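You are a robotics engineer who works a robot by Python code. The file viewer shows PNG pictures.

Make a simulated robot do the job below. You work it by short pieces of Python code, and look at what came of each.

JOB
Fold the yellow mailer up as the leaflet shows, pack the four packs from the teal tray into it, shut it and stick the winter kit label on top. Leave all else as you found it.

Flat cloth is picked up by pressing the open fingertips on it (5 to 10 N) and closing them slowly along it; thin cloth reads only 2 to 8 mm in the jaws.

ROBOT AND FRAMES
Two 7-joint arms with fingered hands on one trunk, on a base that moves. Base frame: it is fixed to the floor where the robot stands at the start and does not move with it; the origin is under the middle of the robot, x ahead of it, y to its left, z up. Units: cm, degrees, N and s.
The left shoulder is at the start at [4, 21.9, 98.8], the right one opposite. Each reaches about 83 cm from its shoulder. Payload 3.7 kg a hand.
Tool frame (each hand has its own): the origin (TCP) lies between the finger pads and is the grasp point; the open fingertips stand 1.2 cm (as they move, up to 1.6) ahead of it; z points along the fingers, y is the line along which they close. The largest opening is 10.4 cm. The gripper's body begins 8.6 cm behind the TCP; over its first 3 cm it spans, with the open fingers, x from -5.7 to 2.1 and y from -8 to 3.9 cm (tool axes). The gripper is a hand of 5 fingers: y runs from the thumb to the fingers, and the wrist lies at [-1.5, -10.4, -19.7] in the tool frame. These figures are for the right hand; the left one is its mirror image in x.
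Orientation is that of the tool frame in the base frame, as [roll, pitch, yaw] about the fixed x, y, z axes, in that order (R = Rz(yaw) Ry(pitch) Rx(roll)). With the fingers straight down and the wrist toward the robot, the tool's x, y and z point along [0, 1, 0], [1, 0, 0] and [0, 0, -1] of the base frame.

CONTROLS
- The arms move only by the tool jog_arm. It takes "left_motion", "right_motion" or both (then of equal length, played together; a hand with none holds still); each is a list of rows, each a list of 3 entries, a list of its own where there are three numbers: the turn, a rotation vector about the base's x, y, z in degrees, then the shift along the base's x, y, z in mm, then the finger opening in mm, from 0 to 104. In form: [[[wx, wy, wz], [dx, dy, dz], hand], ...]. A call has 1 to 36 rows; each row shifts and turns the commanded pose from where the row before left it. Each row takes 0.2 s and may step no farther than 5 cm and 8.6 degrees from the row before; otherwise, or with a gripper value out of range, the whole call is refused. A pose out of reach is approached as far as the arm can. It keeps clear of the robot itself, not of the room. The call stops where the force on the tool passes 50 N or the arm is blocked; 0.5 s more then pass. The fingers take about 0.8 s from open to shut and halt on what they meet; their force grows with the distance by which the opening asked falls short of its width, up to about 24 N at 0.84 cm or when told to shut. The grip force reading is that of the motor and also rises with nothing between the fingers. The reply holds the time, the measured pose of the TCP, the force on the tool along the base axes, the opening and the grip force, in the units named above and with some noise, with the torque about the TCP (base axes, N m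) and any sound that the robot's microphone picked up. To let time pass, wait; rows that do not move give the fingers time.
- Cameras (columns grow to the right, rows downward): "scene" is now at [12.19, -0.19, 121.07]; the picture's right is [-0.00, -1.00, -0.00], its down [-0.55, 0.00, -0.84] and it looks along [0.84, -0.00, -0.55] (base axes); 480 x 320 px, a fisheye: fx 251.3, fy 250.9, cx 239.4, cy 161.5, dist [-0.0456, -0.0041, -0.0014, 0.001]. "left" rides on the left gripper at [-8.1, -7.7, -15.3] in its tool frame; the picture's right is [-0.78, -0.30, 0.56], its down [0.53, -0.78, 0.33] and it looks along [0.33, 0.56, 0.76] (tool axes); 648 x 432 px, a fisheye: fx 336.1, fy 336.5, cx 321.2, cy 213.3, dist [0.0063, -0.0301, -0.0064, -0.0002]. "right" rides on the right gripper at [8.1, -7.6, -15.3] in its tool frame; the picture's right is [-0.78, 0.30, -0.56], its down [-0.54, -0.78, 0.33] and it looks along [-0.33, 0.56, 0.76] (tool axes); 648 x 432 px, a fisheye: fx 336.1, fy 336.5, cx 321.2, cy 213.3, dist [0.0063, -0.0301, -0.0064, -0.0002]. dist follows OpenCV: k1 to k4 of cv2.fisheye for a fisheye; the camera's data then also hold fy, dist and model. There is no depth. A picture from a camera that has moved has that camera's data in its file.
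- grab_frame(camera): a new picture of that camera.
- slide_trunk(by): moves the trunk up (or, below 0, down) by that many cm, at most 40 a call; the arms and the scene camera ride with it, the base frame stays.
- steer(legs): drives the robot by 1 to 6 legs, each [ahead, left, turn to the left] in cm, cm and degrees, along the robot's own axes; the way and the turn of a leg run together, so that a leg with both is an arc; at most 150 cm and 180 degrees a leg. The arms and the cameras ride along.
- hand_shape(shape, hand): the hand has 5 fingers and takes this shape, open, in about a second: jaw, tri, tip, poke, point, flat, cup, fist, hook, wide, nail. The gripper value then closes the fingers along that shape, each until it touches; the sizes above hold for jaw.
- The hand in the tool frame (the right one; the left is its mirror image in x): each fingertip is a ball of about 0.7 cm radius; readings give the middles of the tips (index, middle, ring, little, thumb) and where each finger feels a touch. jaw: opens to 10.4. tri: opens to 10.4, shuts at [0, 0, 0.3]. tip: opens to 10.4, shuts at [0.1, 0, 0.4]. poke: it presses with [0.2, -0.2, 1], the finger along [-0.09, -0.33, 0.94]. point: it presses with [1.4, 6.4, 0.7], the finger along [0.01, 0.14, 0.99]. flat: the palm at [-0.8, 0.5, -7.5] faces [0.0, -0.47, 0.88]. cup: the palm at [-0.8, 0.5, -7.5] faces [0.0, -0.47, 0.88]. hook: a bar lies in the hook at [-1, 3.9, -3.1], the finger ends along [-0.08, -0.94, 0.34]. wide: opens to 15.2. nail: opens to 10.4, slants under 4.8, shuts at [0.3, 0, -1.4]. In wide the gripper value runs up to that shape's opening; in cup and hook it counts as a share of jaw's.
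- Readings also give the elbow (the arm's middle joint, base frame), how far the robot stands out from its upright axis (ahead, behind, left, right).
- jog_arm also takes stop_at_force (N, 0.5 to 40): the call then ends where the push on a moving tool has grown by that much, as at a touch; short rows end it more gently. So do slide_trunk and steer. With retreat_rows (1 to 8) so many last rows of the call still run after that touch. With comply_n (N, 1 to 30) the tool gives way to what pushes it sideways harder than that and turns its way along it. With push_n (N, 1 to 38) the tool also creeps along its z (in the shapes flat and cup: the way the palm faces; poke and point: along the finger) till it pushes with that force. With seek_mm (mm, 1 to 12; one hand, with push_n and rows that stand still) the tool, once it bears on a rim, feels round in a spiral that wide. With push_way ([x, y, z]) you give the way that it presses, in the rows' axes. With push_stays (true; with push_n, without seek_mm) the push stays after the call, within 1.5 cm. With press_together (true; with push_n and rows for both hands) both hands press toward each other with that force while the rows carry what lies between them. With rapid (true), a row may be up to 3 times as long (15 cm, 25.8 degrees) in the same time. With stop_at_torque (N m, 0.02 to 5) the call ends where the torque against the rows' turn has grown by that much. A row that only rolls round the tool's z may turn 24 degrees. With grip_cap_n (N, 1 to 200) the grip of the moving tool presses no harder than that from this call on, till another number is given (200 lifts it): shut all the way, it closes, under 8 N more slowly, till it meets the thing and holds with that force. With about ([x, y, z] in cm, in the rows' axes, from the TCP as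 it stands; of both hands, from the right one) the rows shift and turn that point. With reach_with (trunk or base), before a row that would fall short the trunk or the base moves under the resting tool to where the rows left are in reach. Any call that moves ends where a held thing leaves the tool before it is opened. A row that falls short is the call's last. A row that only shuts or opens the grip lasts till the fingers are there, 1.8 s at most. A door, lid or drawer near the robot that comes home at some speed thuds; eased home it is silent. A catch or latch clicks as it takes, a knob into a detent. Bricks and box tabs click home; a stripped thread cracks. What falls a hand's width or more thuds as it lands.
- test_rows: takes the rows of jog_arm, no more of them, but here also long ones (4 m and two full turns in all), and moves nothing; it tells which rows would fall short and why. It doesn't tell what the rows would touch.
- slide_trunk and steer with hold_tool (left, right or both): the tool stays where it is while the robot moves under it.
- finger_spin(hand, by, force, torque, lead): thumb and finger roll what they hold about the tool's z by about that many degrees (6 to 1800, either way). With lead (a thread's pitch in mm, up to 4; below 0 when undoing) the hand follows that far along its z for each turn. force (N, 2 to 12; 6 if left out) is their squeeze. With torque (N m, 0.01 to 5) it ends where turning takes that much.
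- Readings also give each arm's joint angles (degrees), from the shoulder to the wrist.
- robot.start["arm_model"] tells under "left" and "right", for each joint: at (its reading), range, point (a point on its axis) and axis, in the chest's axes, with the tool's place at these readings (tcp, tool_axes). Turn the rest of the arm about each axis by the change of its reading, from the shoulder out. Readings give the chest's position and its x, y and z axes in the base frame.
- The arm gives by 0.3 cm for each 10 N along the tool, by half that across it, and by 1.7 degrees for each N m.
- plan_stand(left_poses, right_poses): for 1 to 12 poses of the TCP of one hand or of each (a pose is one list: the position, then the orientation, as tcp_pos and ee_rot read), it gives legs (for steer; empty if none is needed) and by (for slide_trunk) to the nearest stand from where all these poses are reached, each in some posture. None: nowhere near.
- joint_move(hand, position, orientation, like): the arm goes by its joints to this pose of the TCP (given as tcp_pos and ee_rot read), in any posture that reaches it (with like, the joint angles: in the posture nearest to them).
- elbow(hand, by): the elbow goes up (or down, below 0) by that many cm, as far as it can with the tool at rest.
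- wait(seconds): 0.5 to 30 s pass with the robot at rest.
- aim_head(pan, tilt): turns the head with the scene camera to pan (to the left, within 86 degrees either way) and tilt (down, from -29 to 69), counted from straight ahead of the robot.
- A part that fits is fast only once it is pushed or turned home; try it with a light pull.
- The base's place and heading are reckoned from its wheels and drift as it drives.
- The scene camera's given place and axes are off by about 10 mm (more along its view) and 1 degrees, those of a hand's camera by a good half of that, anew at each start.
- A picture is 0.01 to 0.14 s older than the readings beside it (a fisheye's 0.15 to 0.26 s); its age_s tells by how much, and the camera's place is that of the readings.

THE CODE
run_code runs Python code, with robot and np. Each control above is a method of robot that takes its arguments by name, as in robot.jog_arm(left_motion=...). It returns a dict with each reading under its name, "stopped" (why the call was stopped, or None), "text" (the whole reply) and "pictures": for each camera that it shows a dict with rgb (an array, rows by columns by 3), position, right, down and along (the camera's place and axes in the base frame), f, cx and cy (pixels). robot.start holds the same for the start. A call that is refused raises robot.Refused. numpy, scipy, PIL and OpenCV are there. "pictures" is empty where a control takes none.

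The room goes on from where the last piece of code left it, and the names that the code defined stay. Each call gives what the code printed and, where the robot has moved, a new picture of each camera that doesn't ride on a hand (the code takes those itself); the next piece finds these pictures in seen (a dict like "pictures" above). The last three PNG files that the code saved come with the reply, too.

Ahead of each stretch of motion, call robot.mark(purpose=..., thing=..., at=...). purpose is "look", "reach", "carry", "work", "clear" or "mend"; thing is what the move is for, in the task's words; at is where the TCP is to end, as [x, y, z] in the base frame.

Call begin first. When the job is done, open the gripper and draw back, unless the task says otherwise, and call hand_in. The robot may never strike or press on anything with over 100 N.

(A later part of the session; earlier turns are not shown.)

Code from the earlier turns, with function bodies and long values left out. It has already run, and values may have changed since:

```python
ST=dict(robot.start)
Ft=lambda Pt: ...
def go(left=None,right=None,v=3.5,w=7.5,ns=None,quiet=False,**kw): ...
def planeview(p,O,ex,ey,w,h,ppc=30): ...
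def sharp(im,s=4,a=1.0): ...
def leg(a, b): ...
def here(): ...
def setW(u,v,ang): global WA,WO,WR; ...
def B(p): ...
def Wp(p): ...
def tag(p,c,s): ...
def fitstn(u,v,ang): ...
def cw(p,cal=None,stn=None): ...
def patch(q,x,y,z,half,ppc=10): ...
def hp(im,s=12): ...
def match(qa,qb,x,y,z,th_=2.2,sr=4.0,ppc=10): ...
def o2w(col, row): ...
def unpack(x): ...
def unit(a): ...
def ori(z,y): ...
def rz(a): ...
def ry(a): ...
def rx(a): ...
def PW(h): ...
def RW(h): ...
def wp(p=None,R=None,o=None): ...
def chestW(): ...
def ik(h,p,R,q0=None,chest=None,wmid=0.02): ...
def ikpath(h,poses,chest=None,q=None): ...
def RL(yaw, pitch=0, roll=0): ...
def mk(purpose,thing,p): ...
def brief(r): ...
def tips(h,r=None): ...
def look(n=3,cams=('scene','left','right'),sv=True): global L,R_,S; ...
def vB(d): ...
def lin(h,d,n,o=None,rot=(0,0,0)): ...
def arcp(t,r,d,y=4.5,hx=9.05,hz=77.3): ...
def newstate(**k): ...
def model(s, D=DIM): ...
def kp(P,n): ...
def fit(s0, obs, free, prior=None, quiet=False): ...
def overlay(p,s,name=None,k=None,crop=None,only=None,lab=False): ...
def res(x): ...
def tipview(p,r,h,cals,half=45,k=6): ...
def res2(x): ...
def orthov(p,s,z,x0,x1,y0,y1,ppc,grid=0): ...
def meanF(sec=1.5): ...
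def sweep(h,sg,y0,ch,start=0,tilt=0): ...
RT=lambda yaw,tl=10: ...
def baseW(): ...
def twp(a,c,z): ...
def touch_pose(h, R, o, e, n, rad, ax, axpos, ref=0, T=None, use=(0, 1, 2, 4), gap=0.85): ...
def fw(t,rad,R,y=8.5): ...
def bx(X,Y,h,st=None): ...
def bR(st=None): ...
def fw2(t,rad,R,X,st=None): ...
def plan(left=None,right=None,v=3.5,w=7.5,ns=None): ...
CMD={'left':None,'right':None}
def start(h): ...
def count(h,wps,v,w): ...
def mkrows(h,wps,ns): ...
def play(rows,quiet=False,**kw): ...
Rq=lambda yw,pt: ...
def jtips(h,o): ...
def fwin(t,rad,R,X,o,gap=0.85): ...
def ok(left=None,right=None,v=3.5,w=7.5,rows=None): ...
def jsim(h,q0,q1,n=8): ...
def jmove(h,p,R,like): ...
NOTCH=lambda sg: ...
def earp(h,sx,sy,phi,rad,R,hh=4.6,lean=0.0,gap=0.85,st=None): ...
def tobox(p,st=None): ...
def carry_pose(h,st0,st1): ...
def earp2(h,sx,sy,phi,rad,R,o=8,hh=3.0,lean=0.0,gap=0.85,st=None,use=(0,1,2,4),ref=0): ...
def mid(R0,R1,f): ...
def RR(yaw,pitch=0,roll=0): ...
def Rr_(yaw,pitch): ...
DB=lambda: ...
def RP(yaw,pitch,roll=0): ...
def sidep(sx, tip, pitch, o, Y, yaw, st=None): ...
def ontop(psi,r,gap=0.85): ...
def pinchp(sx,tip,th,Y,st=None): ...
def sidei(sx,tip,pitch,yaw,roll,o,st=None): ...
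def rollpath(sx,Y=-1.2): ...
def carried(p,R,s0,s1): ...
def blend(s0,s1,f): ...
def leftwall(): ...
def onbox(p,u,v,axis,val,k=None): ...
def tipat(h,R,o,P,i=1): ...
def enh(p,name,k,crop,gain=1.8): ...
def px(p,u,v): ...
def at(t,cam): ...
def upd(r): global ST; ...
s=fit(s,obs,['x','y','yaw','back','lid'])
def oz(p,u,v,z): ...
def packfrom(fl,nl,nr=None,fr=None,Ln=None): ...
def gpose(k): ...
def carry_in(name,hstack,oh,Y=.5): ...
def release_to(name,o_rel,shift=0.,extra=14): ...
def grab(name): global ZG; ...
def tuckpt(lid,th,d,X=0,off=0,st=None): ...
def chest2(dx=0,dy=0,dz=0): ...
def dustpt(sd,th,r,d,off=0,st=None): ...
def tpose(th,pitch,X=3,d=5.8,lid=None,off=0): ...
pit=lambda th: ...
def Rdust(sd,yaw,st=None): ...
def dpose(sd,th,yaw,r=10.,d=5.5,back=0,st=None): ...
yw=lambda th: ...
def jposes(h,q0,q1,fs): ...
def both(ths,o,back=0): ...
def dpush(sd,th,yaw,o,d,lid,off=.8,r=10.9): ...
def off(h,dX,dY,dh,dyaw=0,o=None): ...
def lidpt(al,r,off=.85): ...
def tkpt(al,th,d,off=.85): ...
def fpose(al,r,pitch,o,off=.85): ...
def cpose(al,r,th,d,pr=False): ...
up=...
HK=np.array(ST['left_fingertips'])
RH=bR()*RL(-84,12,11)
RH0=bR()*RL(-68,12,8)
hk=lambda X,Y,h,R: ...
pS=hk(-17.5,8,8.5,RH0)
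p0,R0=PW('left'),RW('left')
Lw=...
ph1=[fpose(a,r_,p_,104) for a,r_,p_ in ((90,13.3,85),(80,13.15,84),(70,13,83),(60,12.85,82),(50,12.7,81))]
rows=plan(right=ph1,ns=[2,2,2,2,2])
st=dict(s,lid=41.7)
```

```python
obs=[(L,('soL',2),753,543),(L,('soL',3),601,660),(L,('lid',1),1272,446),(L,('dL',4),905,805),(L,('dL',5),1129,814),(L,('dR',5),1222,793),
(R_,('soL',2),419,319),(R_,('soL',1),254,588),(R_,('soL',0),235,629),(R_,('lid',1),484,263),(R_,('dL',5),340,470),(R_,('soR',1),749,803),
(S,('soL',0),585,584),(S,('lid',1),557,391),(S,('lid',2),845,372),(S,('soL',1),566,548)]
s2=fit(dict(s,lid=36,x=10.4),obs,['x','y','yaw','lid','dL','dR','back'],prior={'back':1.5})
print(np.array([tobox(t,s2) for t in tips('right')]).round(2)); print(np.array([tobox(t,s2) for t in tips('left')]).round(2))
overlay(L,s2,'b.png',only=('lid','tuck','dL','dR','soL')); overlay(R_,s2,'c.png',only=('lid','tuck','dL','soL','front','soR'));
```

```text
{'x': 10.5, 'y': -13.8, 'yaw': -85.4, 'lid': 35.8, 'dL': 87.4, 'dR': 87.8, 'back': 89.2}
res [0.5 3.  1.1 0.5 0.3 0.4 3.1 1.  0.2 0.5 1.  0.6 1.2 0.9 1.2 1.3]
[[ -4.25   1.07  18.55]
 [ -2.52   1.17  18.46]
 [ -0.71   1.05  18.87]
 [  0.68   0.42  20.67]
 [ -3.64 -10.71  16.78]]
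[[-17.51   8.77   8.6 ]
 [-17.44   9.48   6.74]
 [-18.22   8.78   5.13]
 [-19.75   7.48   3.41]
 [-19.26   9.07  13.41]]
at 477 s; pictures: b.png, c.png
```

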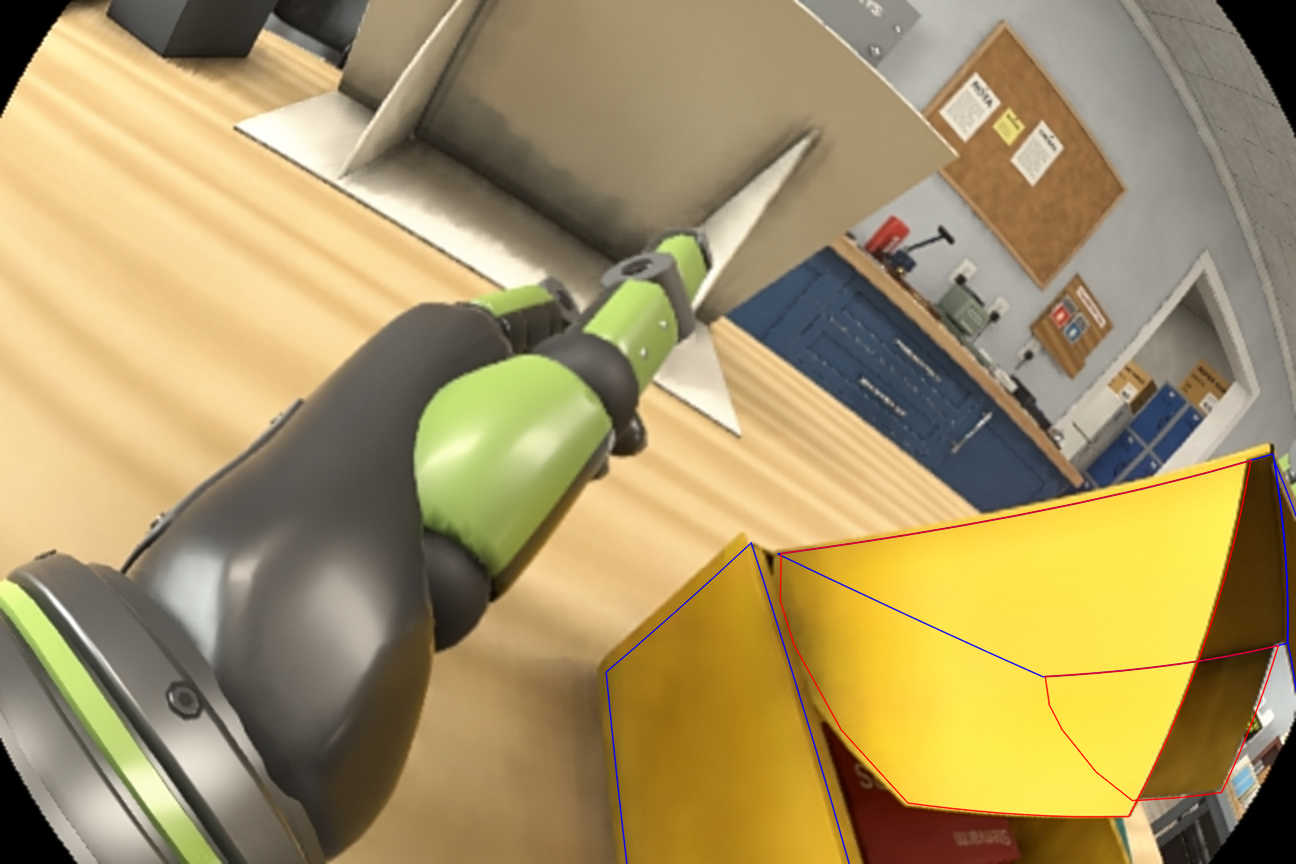

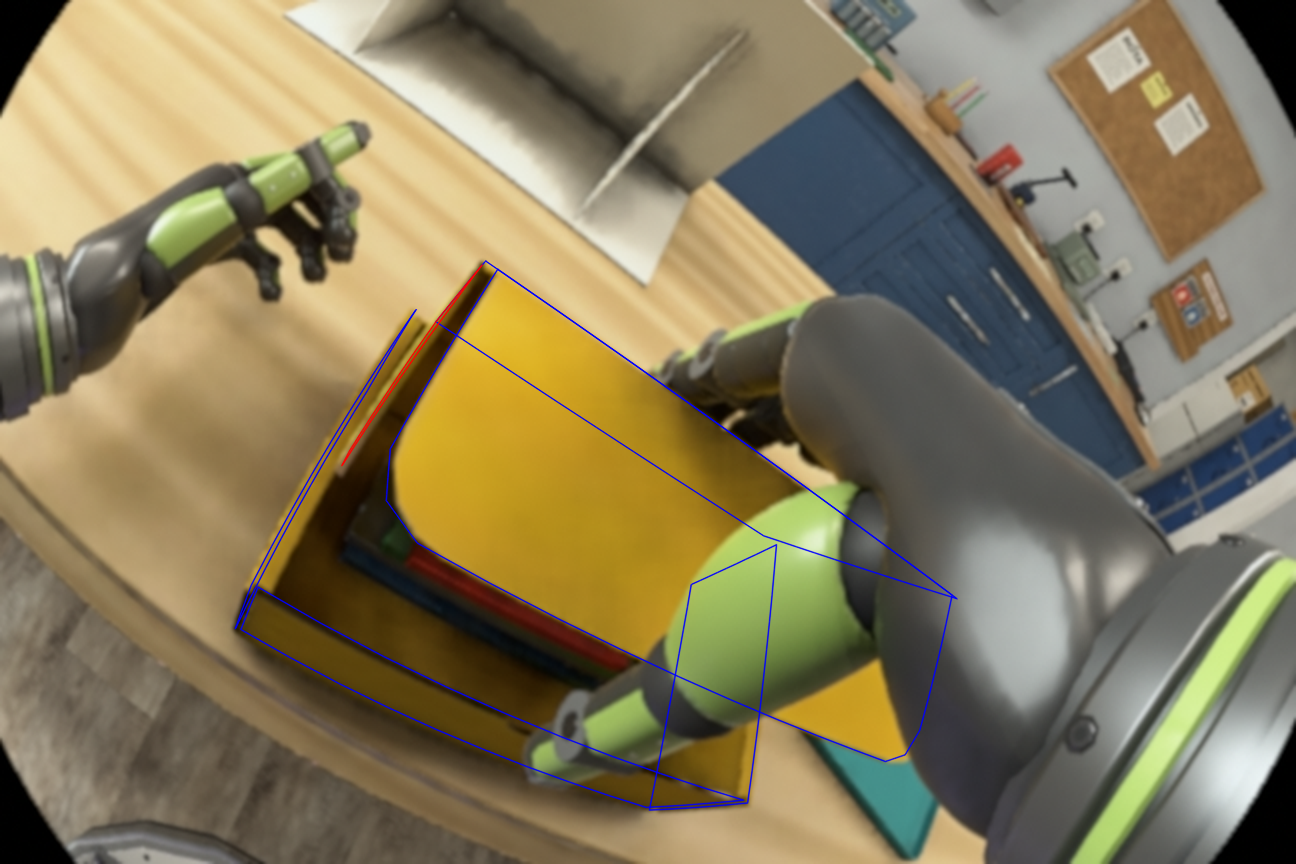

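```python
s.update(s2); HY=7.72
RH=bR()*RL(-84,12,11)
pH=hk(-8.6,8.85,6.9,RH)
print(np.array([tobox(pH+RH.apply(v)) for v in ([5.9,4,-4],[5.9,0,-9],[5.5,-4,-12],[1.5,-10.4,-19.7],[0,0,-7.3],[0,-3,-9.2])]).round(1))
Lw=[wp(hk(-14.5,9.9,7.5,RH),mid(RH0,RH,.8),104),wp(hk(-9.2,9.7,7,RH),RH,104),wp(pH,RH,104)]
Rw=[fpose(a,r_,p_,104,.8) for a,r_,p_ in ((47,12.4,81),(41,12.35,80.5),(35,12.3,80))]
assert ok(left=Lw,right=Rw)
r=go(left=Lw,right=Rw,ns=[3,3,2])
look(3)
st=dict(s,lid=55.8); overlay(L,st,'b.png',only=('lid','tuck','dL','dR','soL')); overlay(R_,st,'c.png',only=('lid','tuck','dL','soL','front','soR'));
print(np.array([tobox(t) for t in tips('right')]).round(2)); print(np.array([tobox(t) for t in tips('left')]).round(2))
```

```text
[[-12.4  10.3   1.1]
 [-17.    5.8   1.4]
 [-19.6   1.5   1.7]
 [-25.8  -6.2   5.9]
 [-14.1   5.    6.7]
 [-15.7   1.9   6.6]]
t=479.4 stopped=None
 l p=[15.51 -6.44 82.33] z=[ 0.19 -0.96 -0.2 ] y=[0.97 0.15 0.19] F=[-0.2 -0.2 -0.7] w=3.97 g=0.0 q=[ 13  18 -22  67 -48  34 139] el=[-25.  16.  93.]
 r p=[  2.4  -10.91  92.48] z=[ 0.17  0.01 -0.98] y=[0.98 0.08 0.18] F=[0.3 0.6 2.9] w=10.25 g=0.0 q=[  40    9  -70  119   -3 -105   67] el=[-13. -40.  98.]
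 ! right_touch: [[0.57, 5.38, 0.64], [-1.08, 5.41, 0.77], -, -, -]
[[ -4.16  -2.05  16.06]
 [ -2.37  -1.87  15.99]
 [ -0.62  -1.91  16.38]
 [  0.76  -2.56  18.17]
 [ -3.49 -13.62  14.12]]
[[ -8.57   8.5    6.9 ]
 [ -8.3    9.29   5.09]
 [ -9.24   8.92   3.44]
 [-11.05   8.19   1.67]
 [-10.2    8.98  11.75]]
at 479 s; pictures: scene, a.png, b.png, c.png
```

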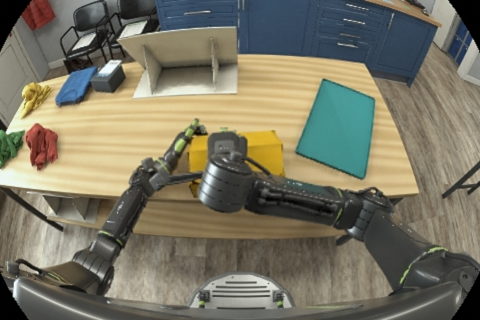

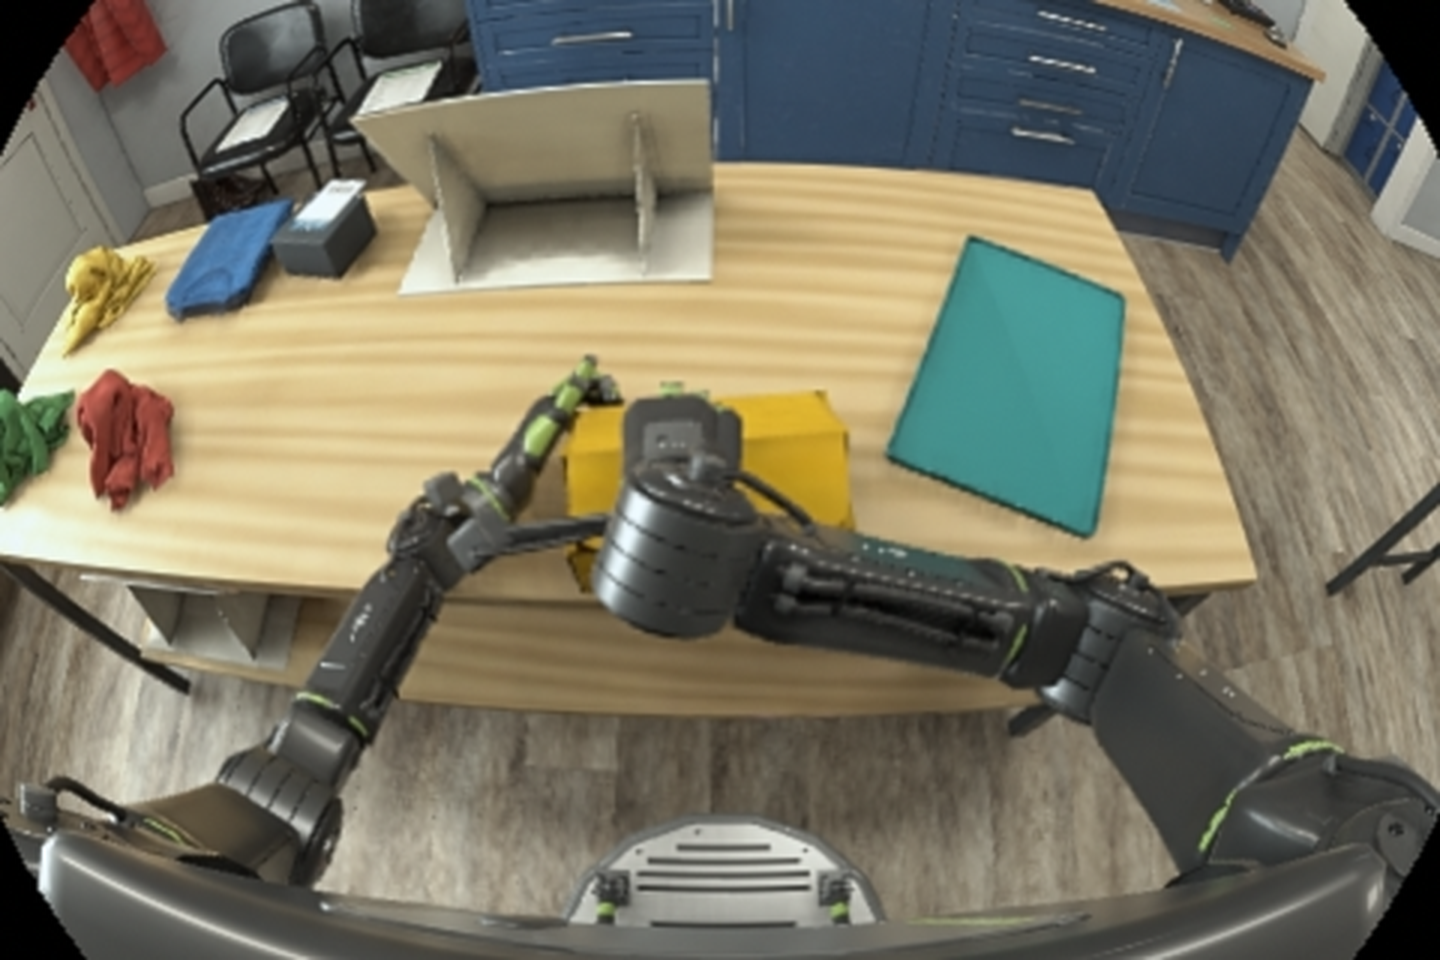

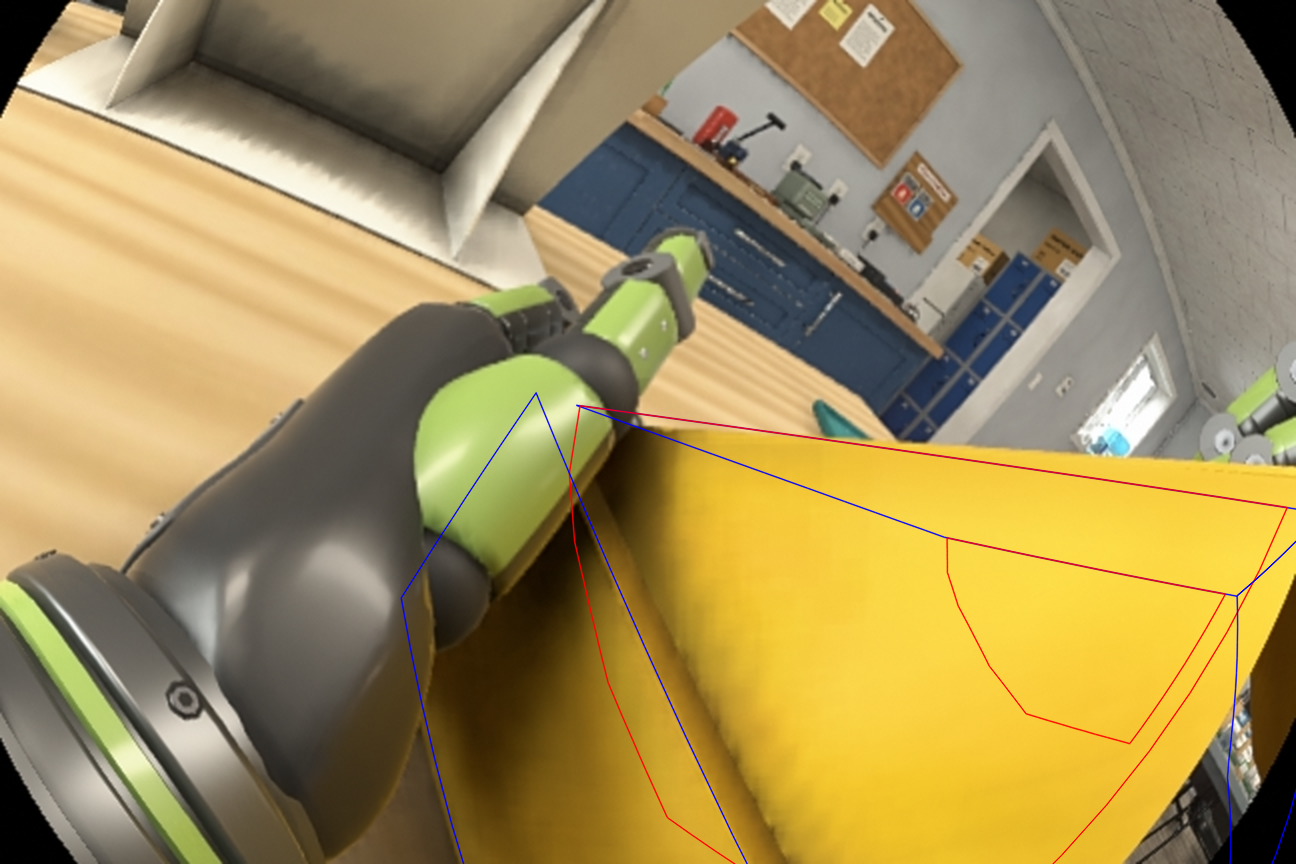

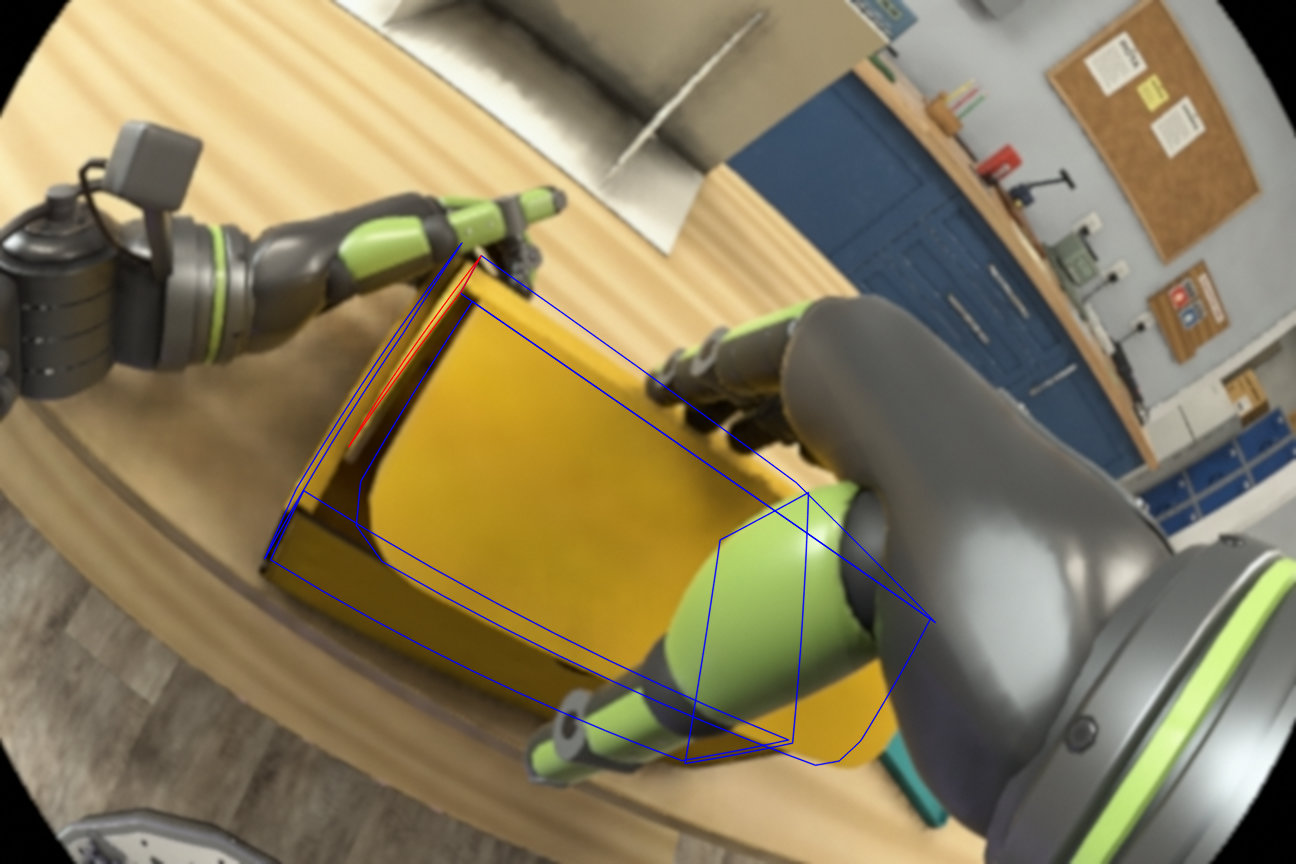

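```python
obs=[(R_,('soL',1),297,509),(R_,('soL',0),263,571),(R_,('soL',2),459,259),(R_,('lid',1),465,295),(R_,('dL',5),349,460),(R_,('soR',0),688,765),
(S,('soL',1),567,554),(S,('soL',0),584,592),(S,('lid',1),565,457),(S,('lid',2),848,431),(S,('back',2),819,393)]
s2=fit(dict(s,lid=55,x=10),obs,['x','y','yaw','lid','back'],prior={'back':1.})
print(np.array([tobox(t,s2) for t in tips('right')]).round(2)); print(np.array([tobox(t,s2) for t in tips('left')]).round(2))
overlay(S,s2,'a.png',only=('lid','tuck','soL','front','soR')); overlay(L,s2,'b.png',only=('lid','tuck','dL','soL')); overlay(R_,s2,'c.png',only=('lid','tuck','dL','soL','front','soR'));
```

```text
{'x': 10.1, 'y': -13.8, 'yaw': -84.0, 'lid': 53.3, 'back': 89.6}
res [1.1 0.4 3.6 0.6 0.9 0.2 1.8 1.4 0.6 2.  2.7]
[[ -4.25  -1.61  16.06]
 [ -2.45  -1.47  15.99]
 [ -0.7   -1.55  16.38]
 [  0.67  -2.23  18.17]
 [ -3.84 -13.2   14.12]]
[[ -8.41   9.04   6.9 ]
 [ -8.12   9.82   5.09]
 [ -9.06   9.48   3.44]
 [-10.89   8.79   1.67]
 [-10.02   9.56  11.75]]
at 479 s; pictures: a.png, b.png, c.png
```

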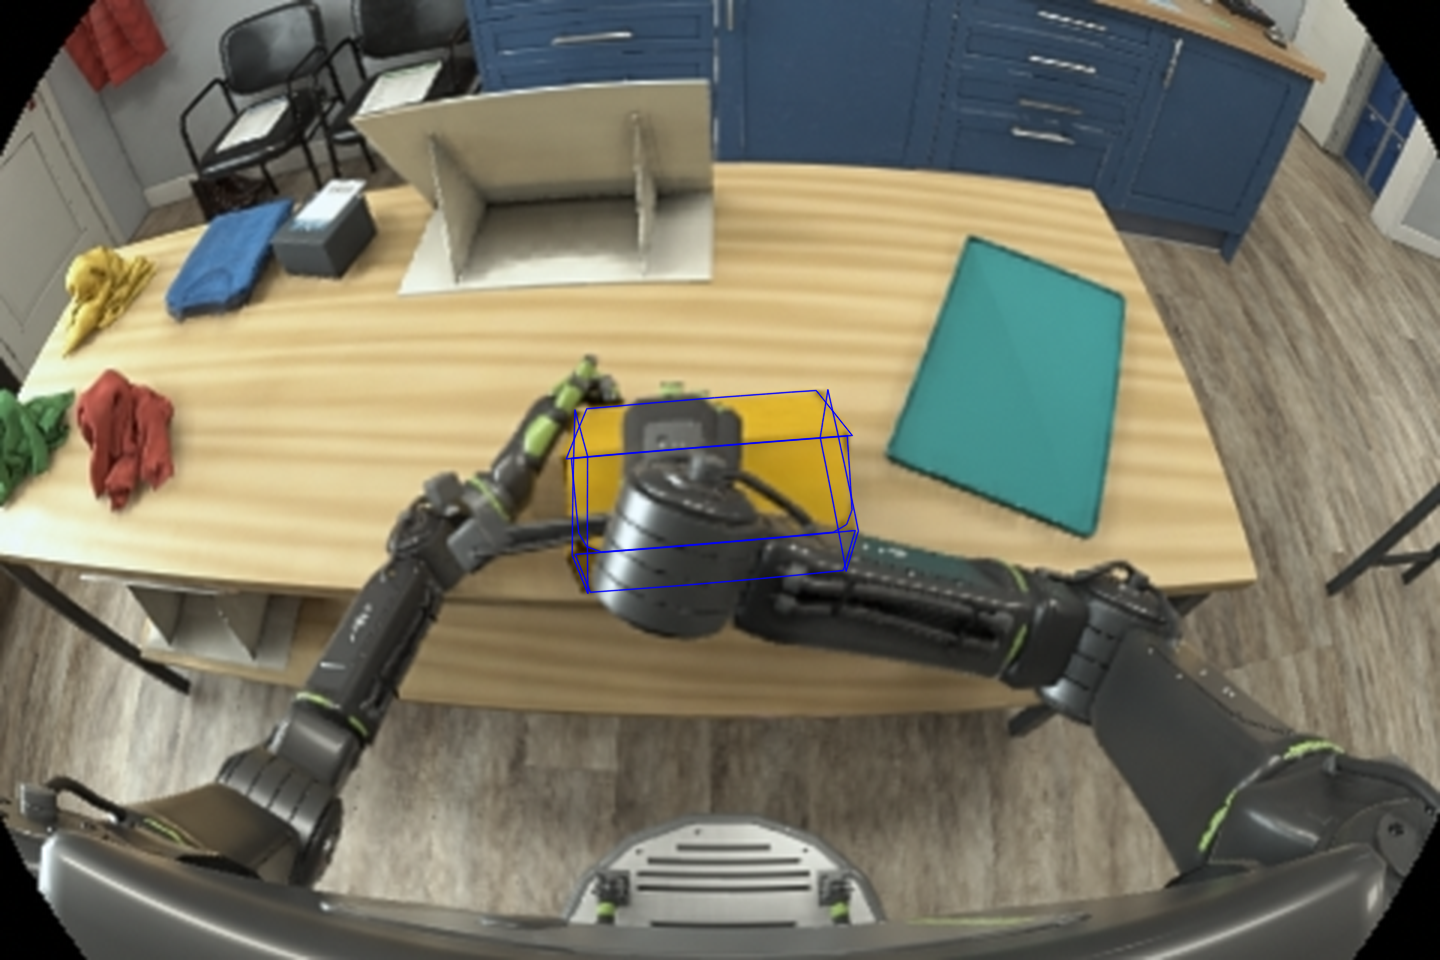

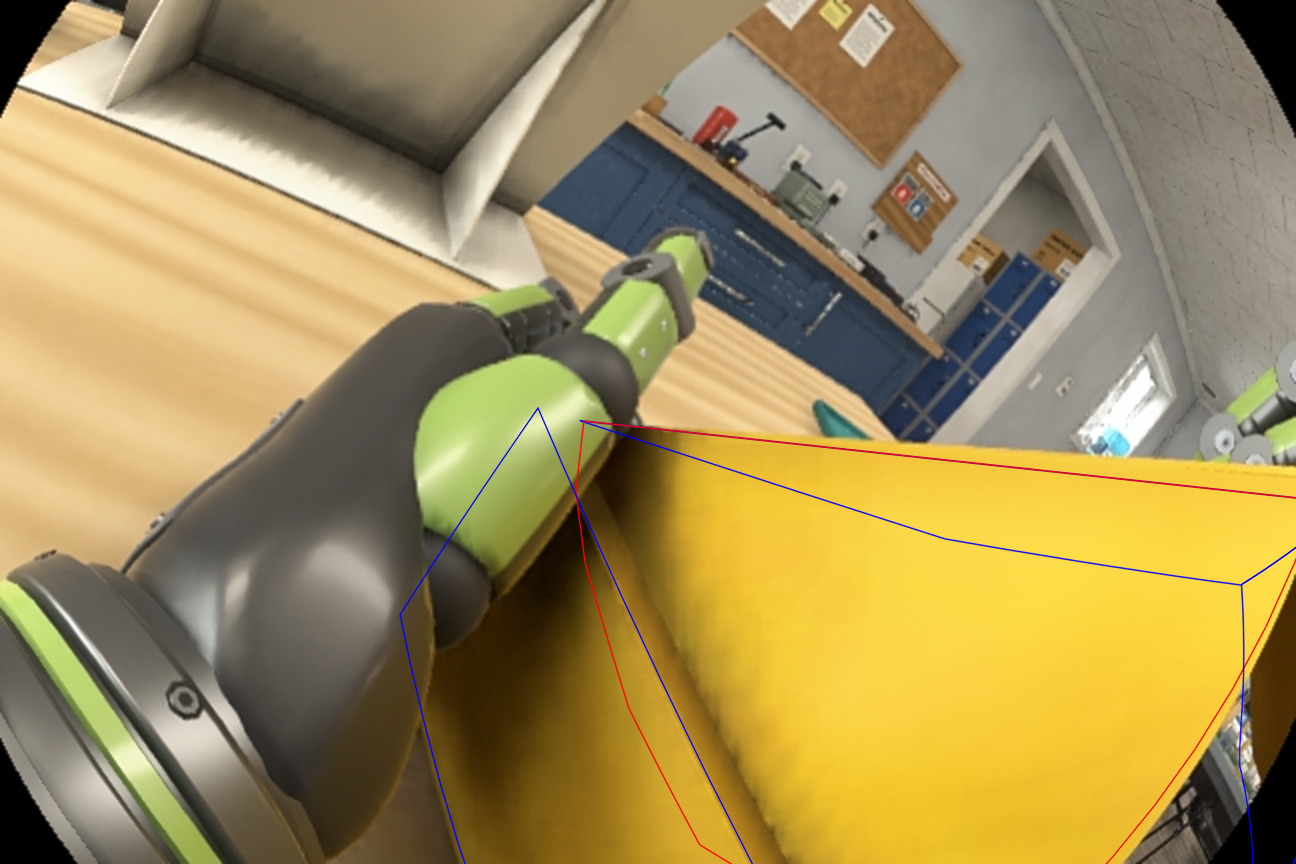

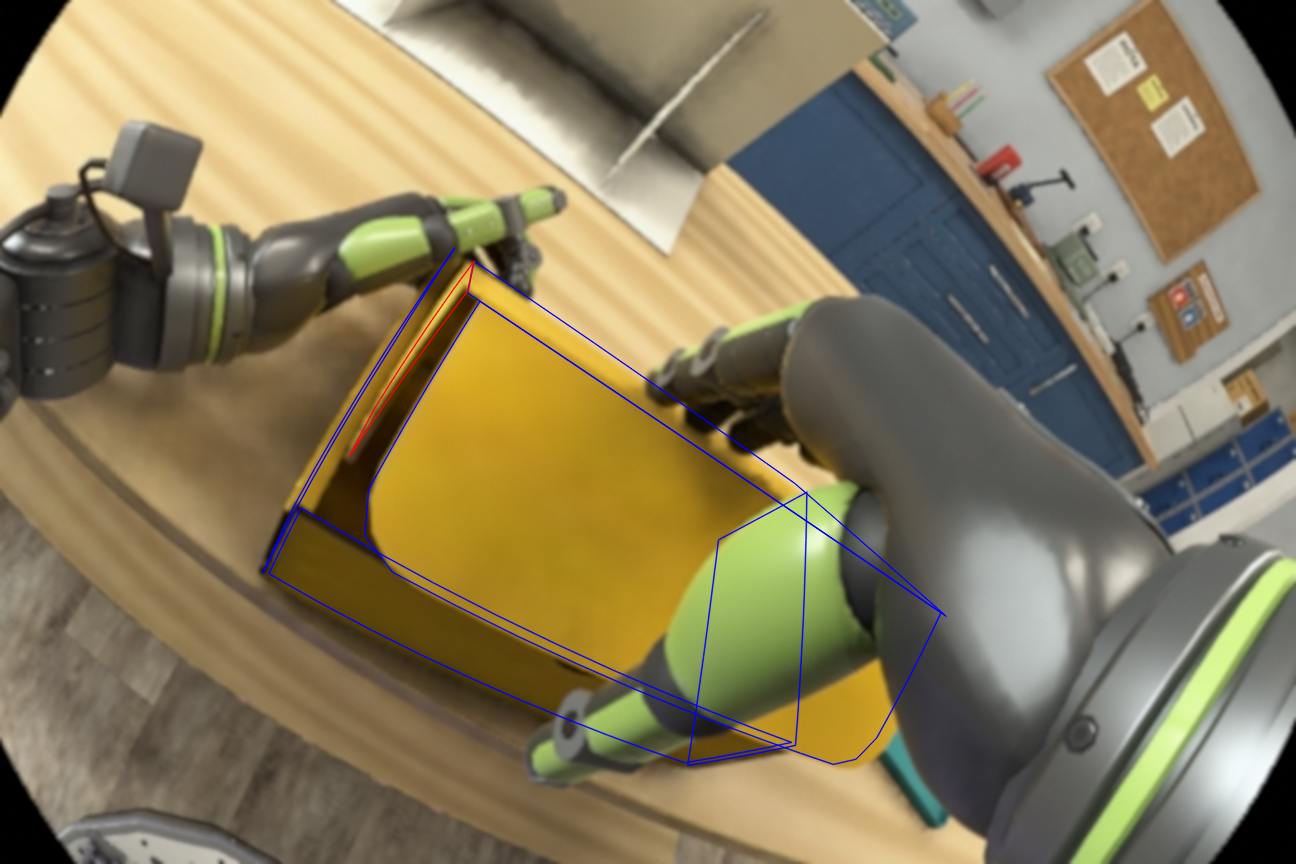

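```python
s.update(s2); HY=7.8; XC=-3.7
ph2=[cpose(*a,pr=True) for a in ((35.5,12.1,72,5.2),(34.5,11.3,84,4.9),(33.3,10.4,96,4.65),(32,9.6,107,4.4))]
assert ok(right=ph2)
r=go(right=ph2,ns=[4,2,2,2],grip_cap_n=24)
look(3)
st=dict(s,lid=58.4,tuck=107); overlay(L,st,'b.png',only=('lid','tuck','dL','dR','soL')); overlay(R_,st,'c.png',only=('lid','tuck','dL','soL','front','soR'));
print(np.array([tobox(t) for t in tips('right')]).round(2)); print(np.array([tobox(t) for t in tips('left')]).round(2))
```

```text
al 35.5 th 72 pitch 78 o 62 F [-1.6 15.6] T [-9.1 14.2] tip [-10.28  12.27]
al 34.5 th 84 pitch 75 o 61 F [-1. 15.] T [-8.4 13.2] tip [-9.3  10.85]
al 33.3 th 96 pitch 73 o 60 F [-0.4 14.3] T [-7.6 12.4] tip [-8.09  9.65]
al 32 th 107 pitch 73 o 58 F [ 0.1 13.7] T [-6.9 11.8] tip [-6.81  8.8 ]
t=481.8 stopped=None
 l p=[15.5  -6.46 82.34] z=[ 0.19 -0.96 -0.2 ] y=[0.97 0.15 0.19] F=[ 0.3 -0.2 -0.6] w=3.97 g=0.1 q=[ 13  19 -22  67 -48  34 139] el=[-26.  16.  93.]
 r p=[  6.24 -10.45  90.58] z=[ 0.28  0.03 -0.96] y=[0.95 0.1  0.29] F=[-2.  -1.5  3.7] w=8.13 g=4.5 q=[ 41  12 -73 113  -8 -94  69] el=[-12. -42.  98.]
 ! right_touch: [[0.52, 4.09, 0.69], -, [-2.7, 3.84, 0.34], -, [0.04, -4.14, 0.84]]
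[[-4.34  0.99 14.38]
 [-2.67  1.13 14.42]
 [-0.96  0.55 14.63]
 [ 0.51  0.31 15.9 ]
 [-3.79 -7.82 11.79]]
[[ -8.38   9.03   6.91]
 [ -8.1    9.8    5.1 ]
 [ -9.04   9.46   3.45]
 [-10.87   8.77   1.68]
 [-10.     9.54  11.76]]
at 482 s; pictures: scene, a.png, b.png, c.png
```

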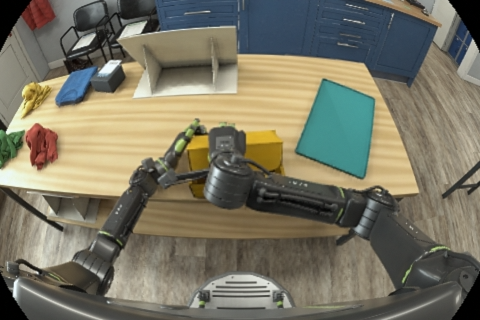

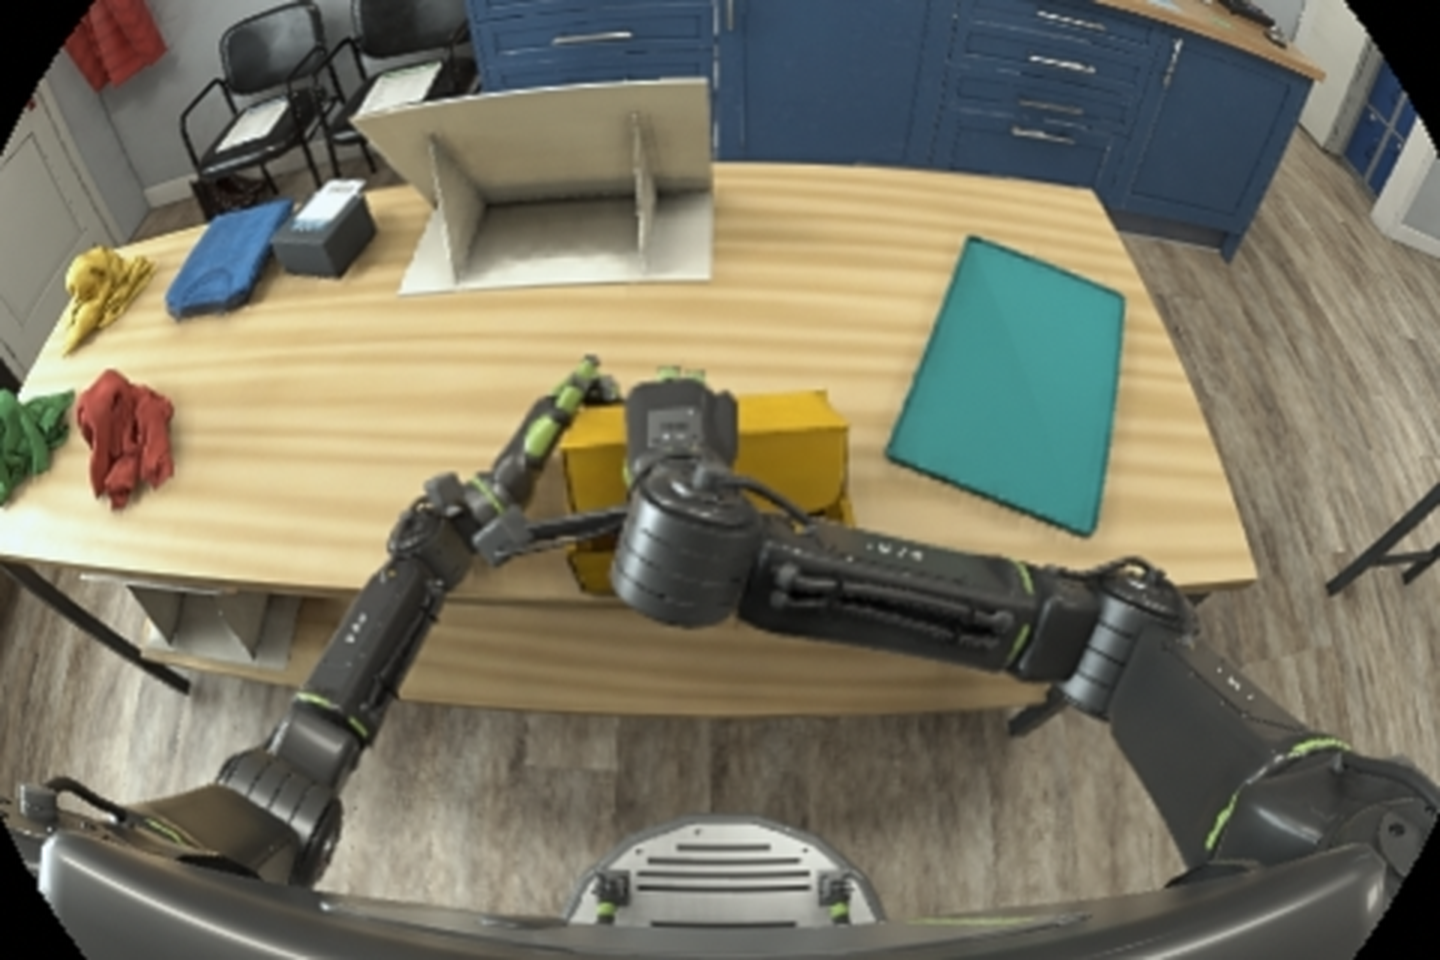

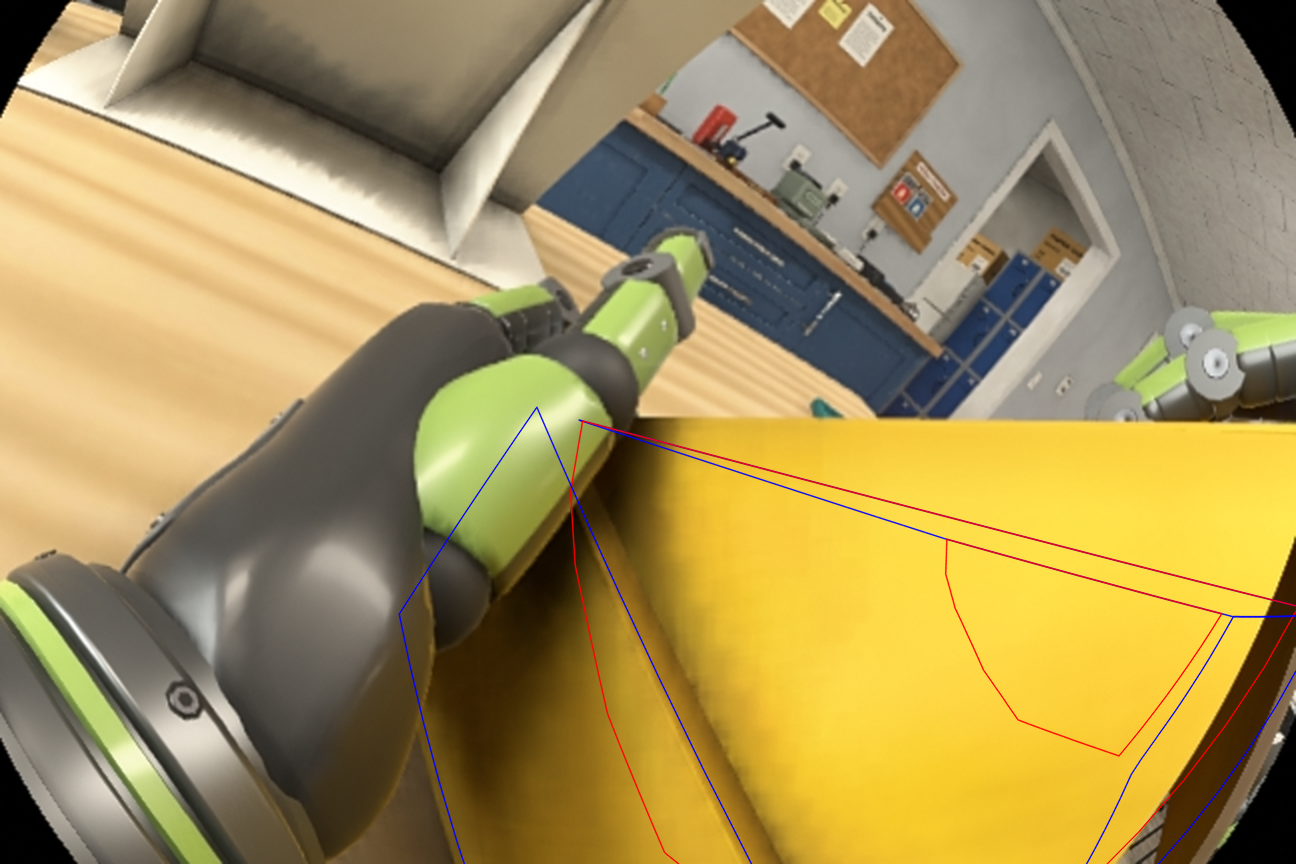

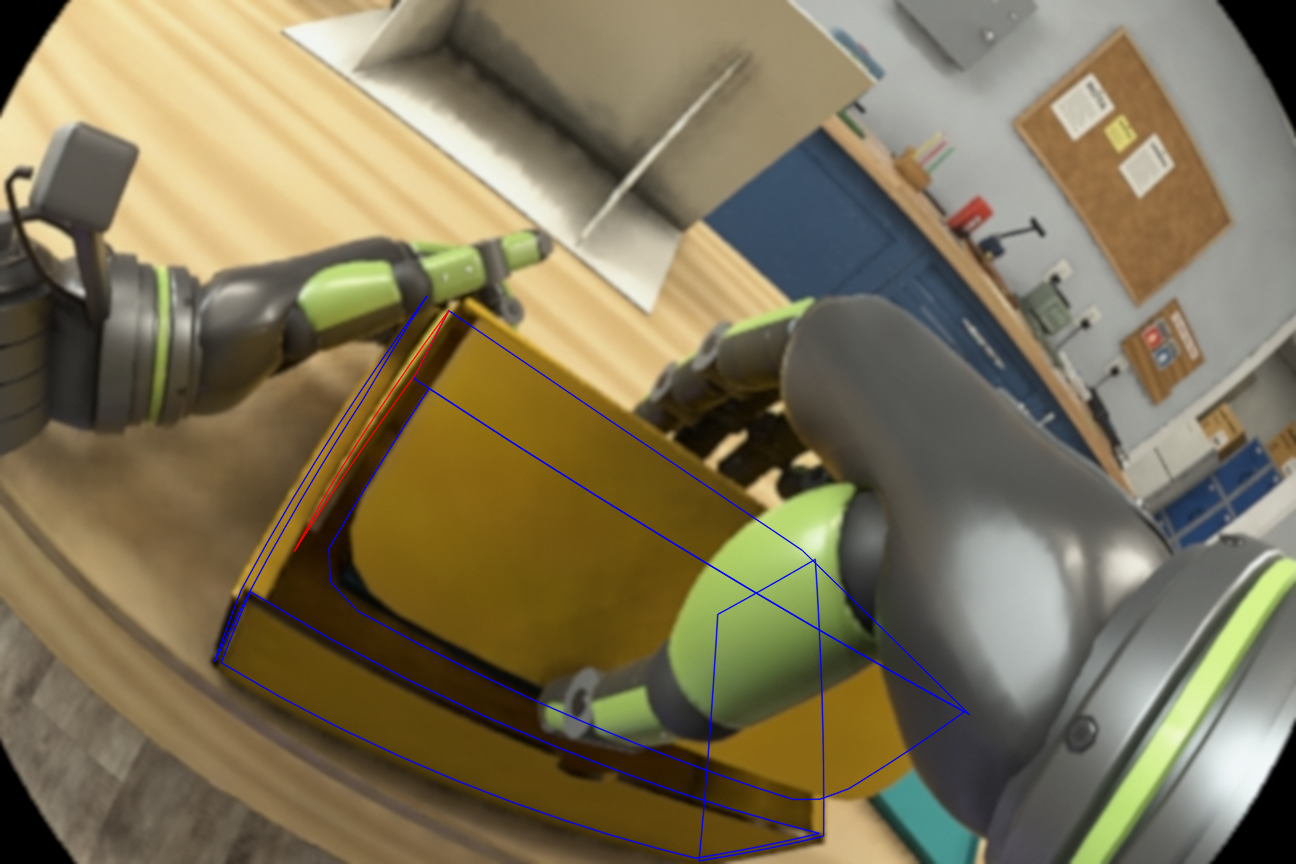

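```python
TT=np.array(ST['right_fingertips']); print(TT.round(2))
HY=7.72
def rigid(al,th,d,TT,o,pr=True,offF=.72):
    Fm=(TT[0]+TT[1])/2; Dt=Fm-TT[4]; n=np.hypot(Dt[1],Dt[2]); T=tkpt(al,th,d,.8)
    from scipy.optimize import brentq
    r_=brentq(lambda r:np.linalg.norm(lidpt(al,r,offF)-T)-n,3,14); F=lidpt(al,r_,offF); D=F-T
    pitch=90-np.degrees(np.arctan2(D[1],D[0]))-np.degrees(np.arctan2(Dt[2],Dt[1]))
    R=bR()*RP(0,pitch)
    if pr: print('al',al,'th',th,'r %.1f pitch %.0f'%(r_,pitch),'F',F.round(1),'T',T.round(1),'tip',tkpt(al,th,7.3,0).round(2))
    return wp(bx(XC-.1,T[0],T[1])-R.apply(TT[4]),R,o)
rigid(39.5,102,6.85,TT,77); print(tobox(PW('right')),tobox(Wp(rigid(39.5,102,6.85,TT,77,False)[0])))
ph=[rigid(36.5,103.5,6.3,TT,77),rigid(33.5,105.5,5.7,TT,77),rigid(31,107,5.3,TT,77)]
CMD['right']=None
assert ok(right=ph)
r=go(right=ph,ns=[2,2,2])
look(3)
st=dict(s,lid=59.4,tuck=107); overlay(L,st,'b.png',only=('lid','tuck','dL','dR','soL')); overlay(R_,st,'c.png',only=('lid','tuck','dL','soL','front','soR'));
print(np.array([tobox(t) for t in tips('right')]).round(2))
```

```text
[[ 0.56  4.59  0.38]
 [-1.11  4.73  0.38]
 [-2.81  4.23  0.01]
 [-4.28  4.36 -1.28]
 [ 0.05 -4.59  0.34]]
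al 39.5 th 102 r 9.1 pitch 74 F [ 1.2 14.2] T [-7.7 11.7] tip [-7.23 10.97]
[-3.75884422 -3.51947533 13.43      ] [-3.75       -3.40431537 13.31520702]
al 36.5 th 103.5 r 8.3 pitch 77 F [ 1.5 13.4] T [-7.5 11.3] tip [-7.19 10.1 ]
al 33.5 th 105.5 r 7.6 pitch 79 F [ 1.8 12.7] T [-7.3 11. ] tip [-7.04  9.24]
al 31 th 107 r 7.2 pitch 80 F [ 1.9 12.2] T [-7.2 10.7] tip [-6.9   8.54]
t=483.3 stopped=None
 l p=[15.48 -6.46 82.35] z=[ 0.19 -0.96 -0.2 ] y=[0.97 0.15 0.19] F=[ 0.1 -0.2  0.1] w=3.97 g=0.0 q=[ 13  18 -22  67 -48  34 139] el=[-25.  16.  93.]
 r p=[  7.02 -10.41  89.06] z=[ 0.18  0.02 -0.98] y=[0.98 0.1  0.19] F=[-2.3  0.5  6.3] w=8.16 g=5.1 q=[ 41  11 -70 109  -1 -93  67] el=[-12. -41.  98.]
 ! right_touch: [[0.53, 4.13, 0.81], [-1.08, 4.21, 0.79], [-2.81, 3.81, 0.36], -, [0.01, -4.08, 0.6]]
[[-4.29  1.84 12.39]
 [-2.62  1.98 12.41]
 [-0.93  1.4  12.69]
 [ 0.56  1.32 13.95]
 [-3.77 -7.19 10.72]]
at 483 s; pictures: scene, a.png, b.png, c.png
```

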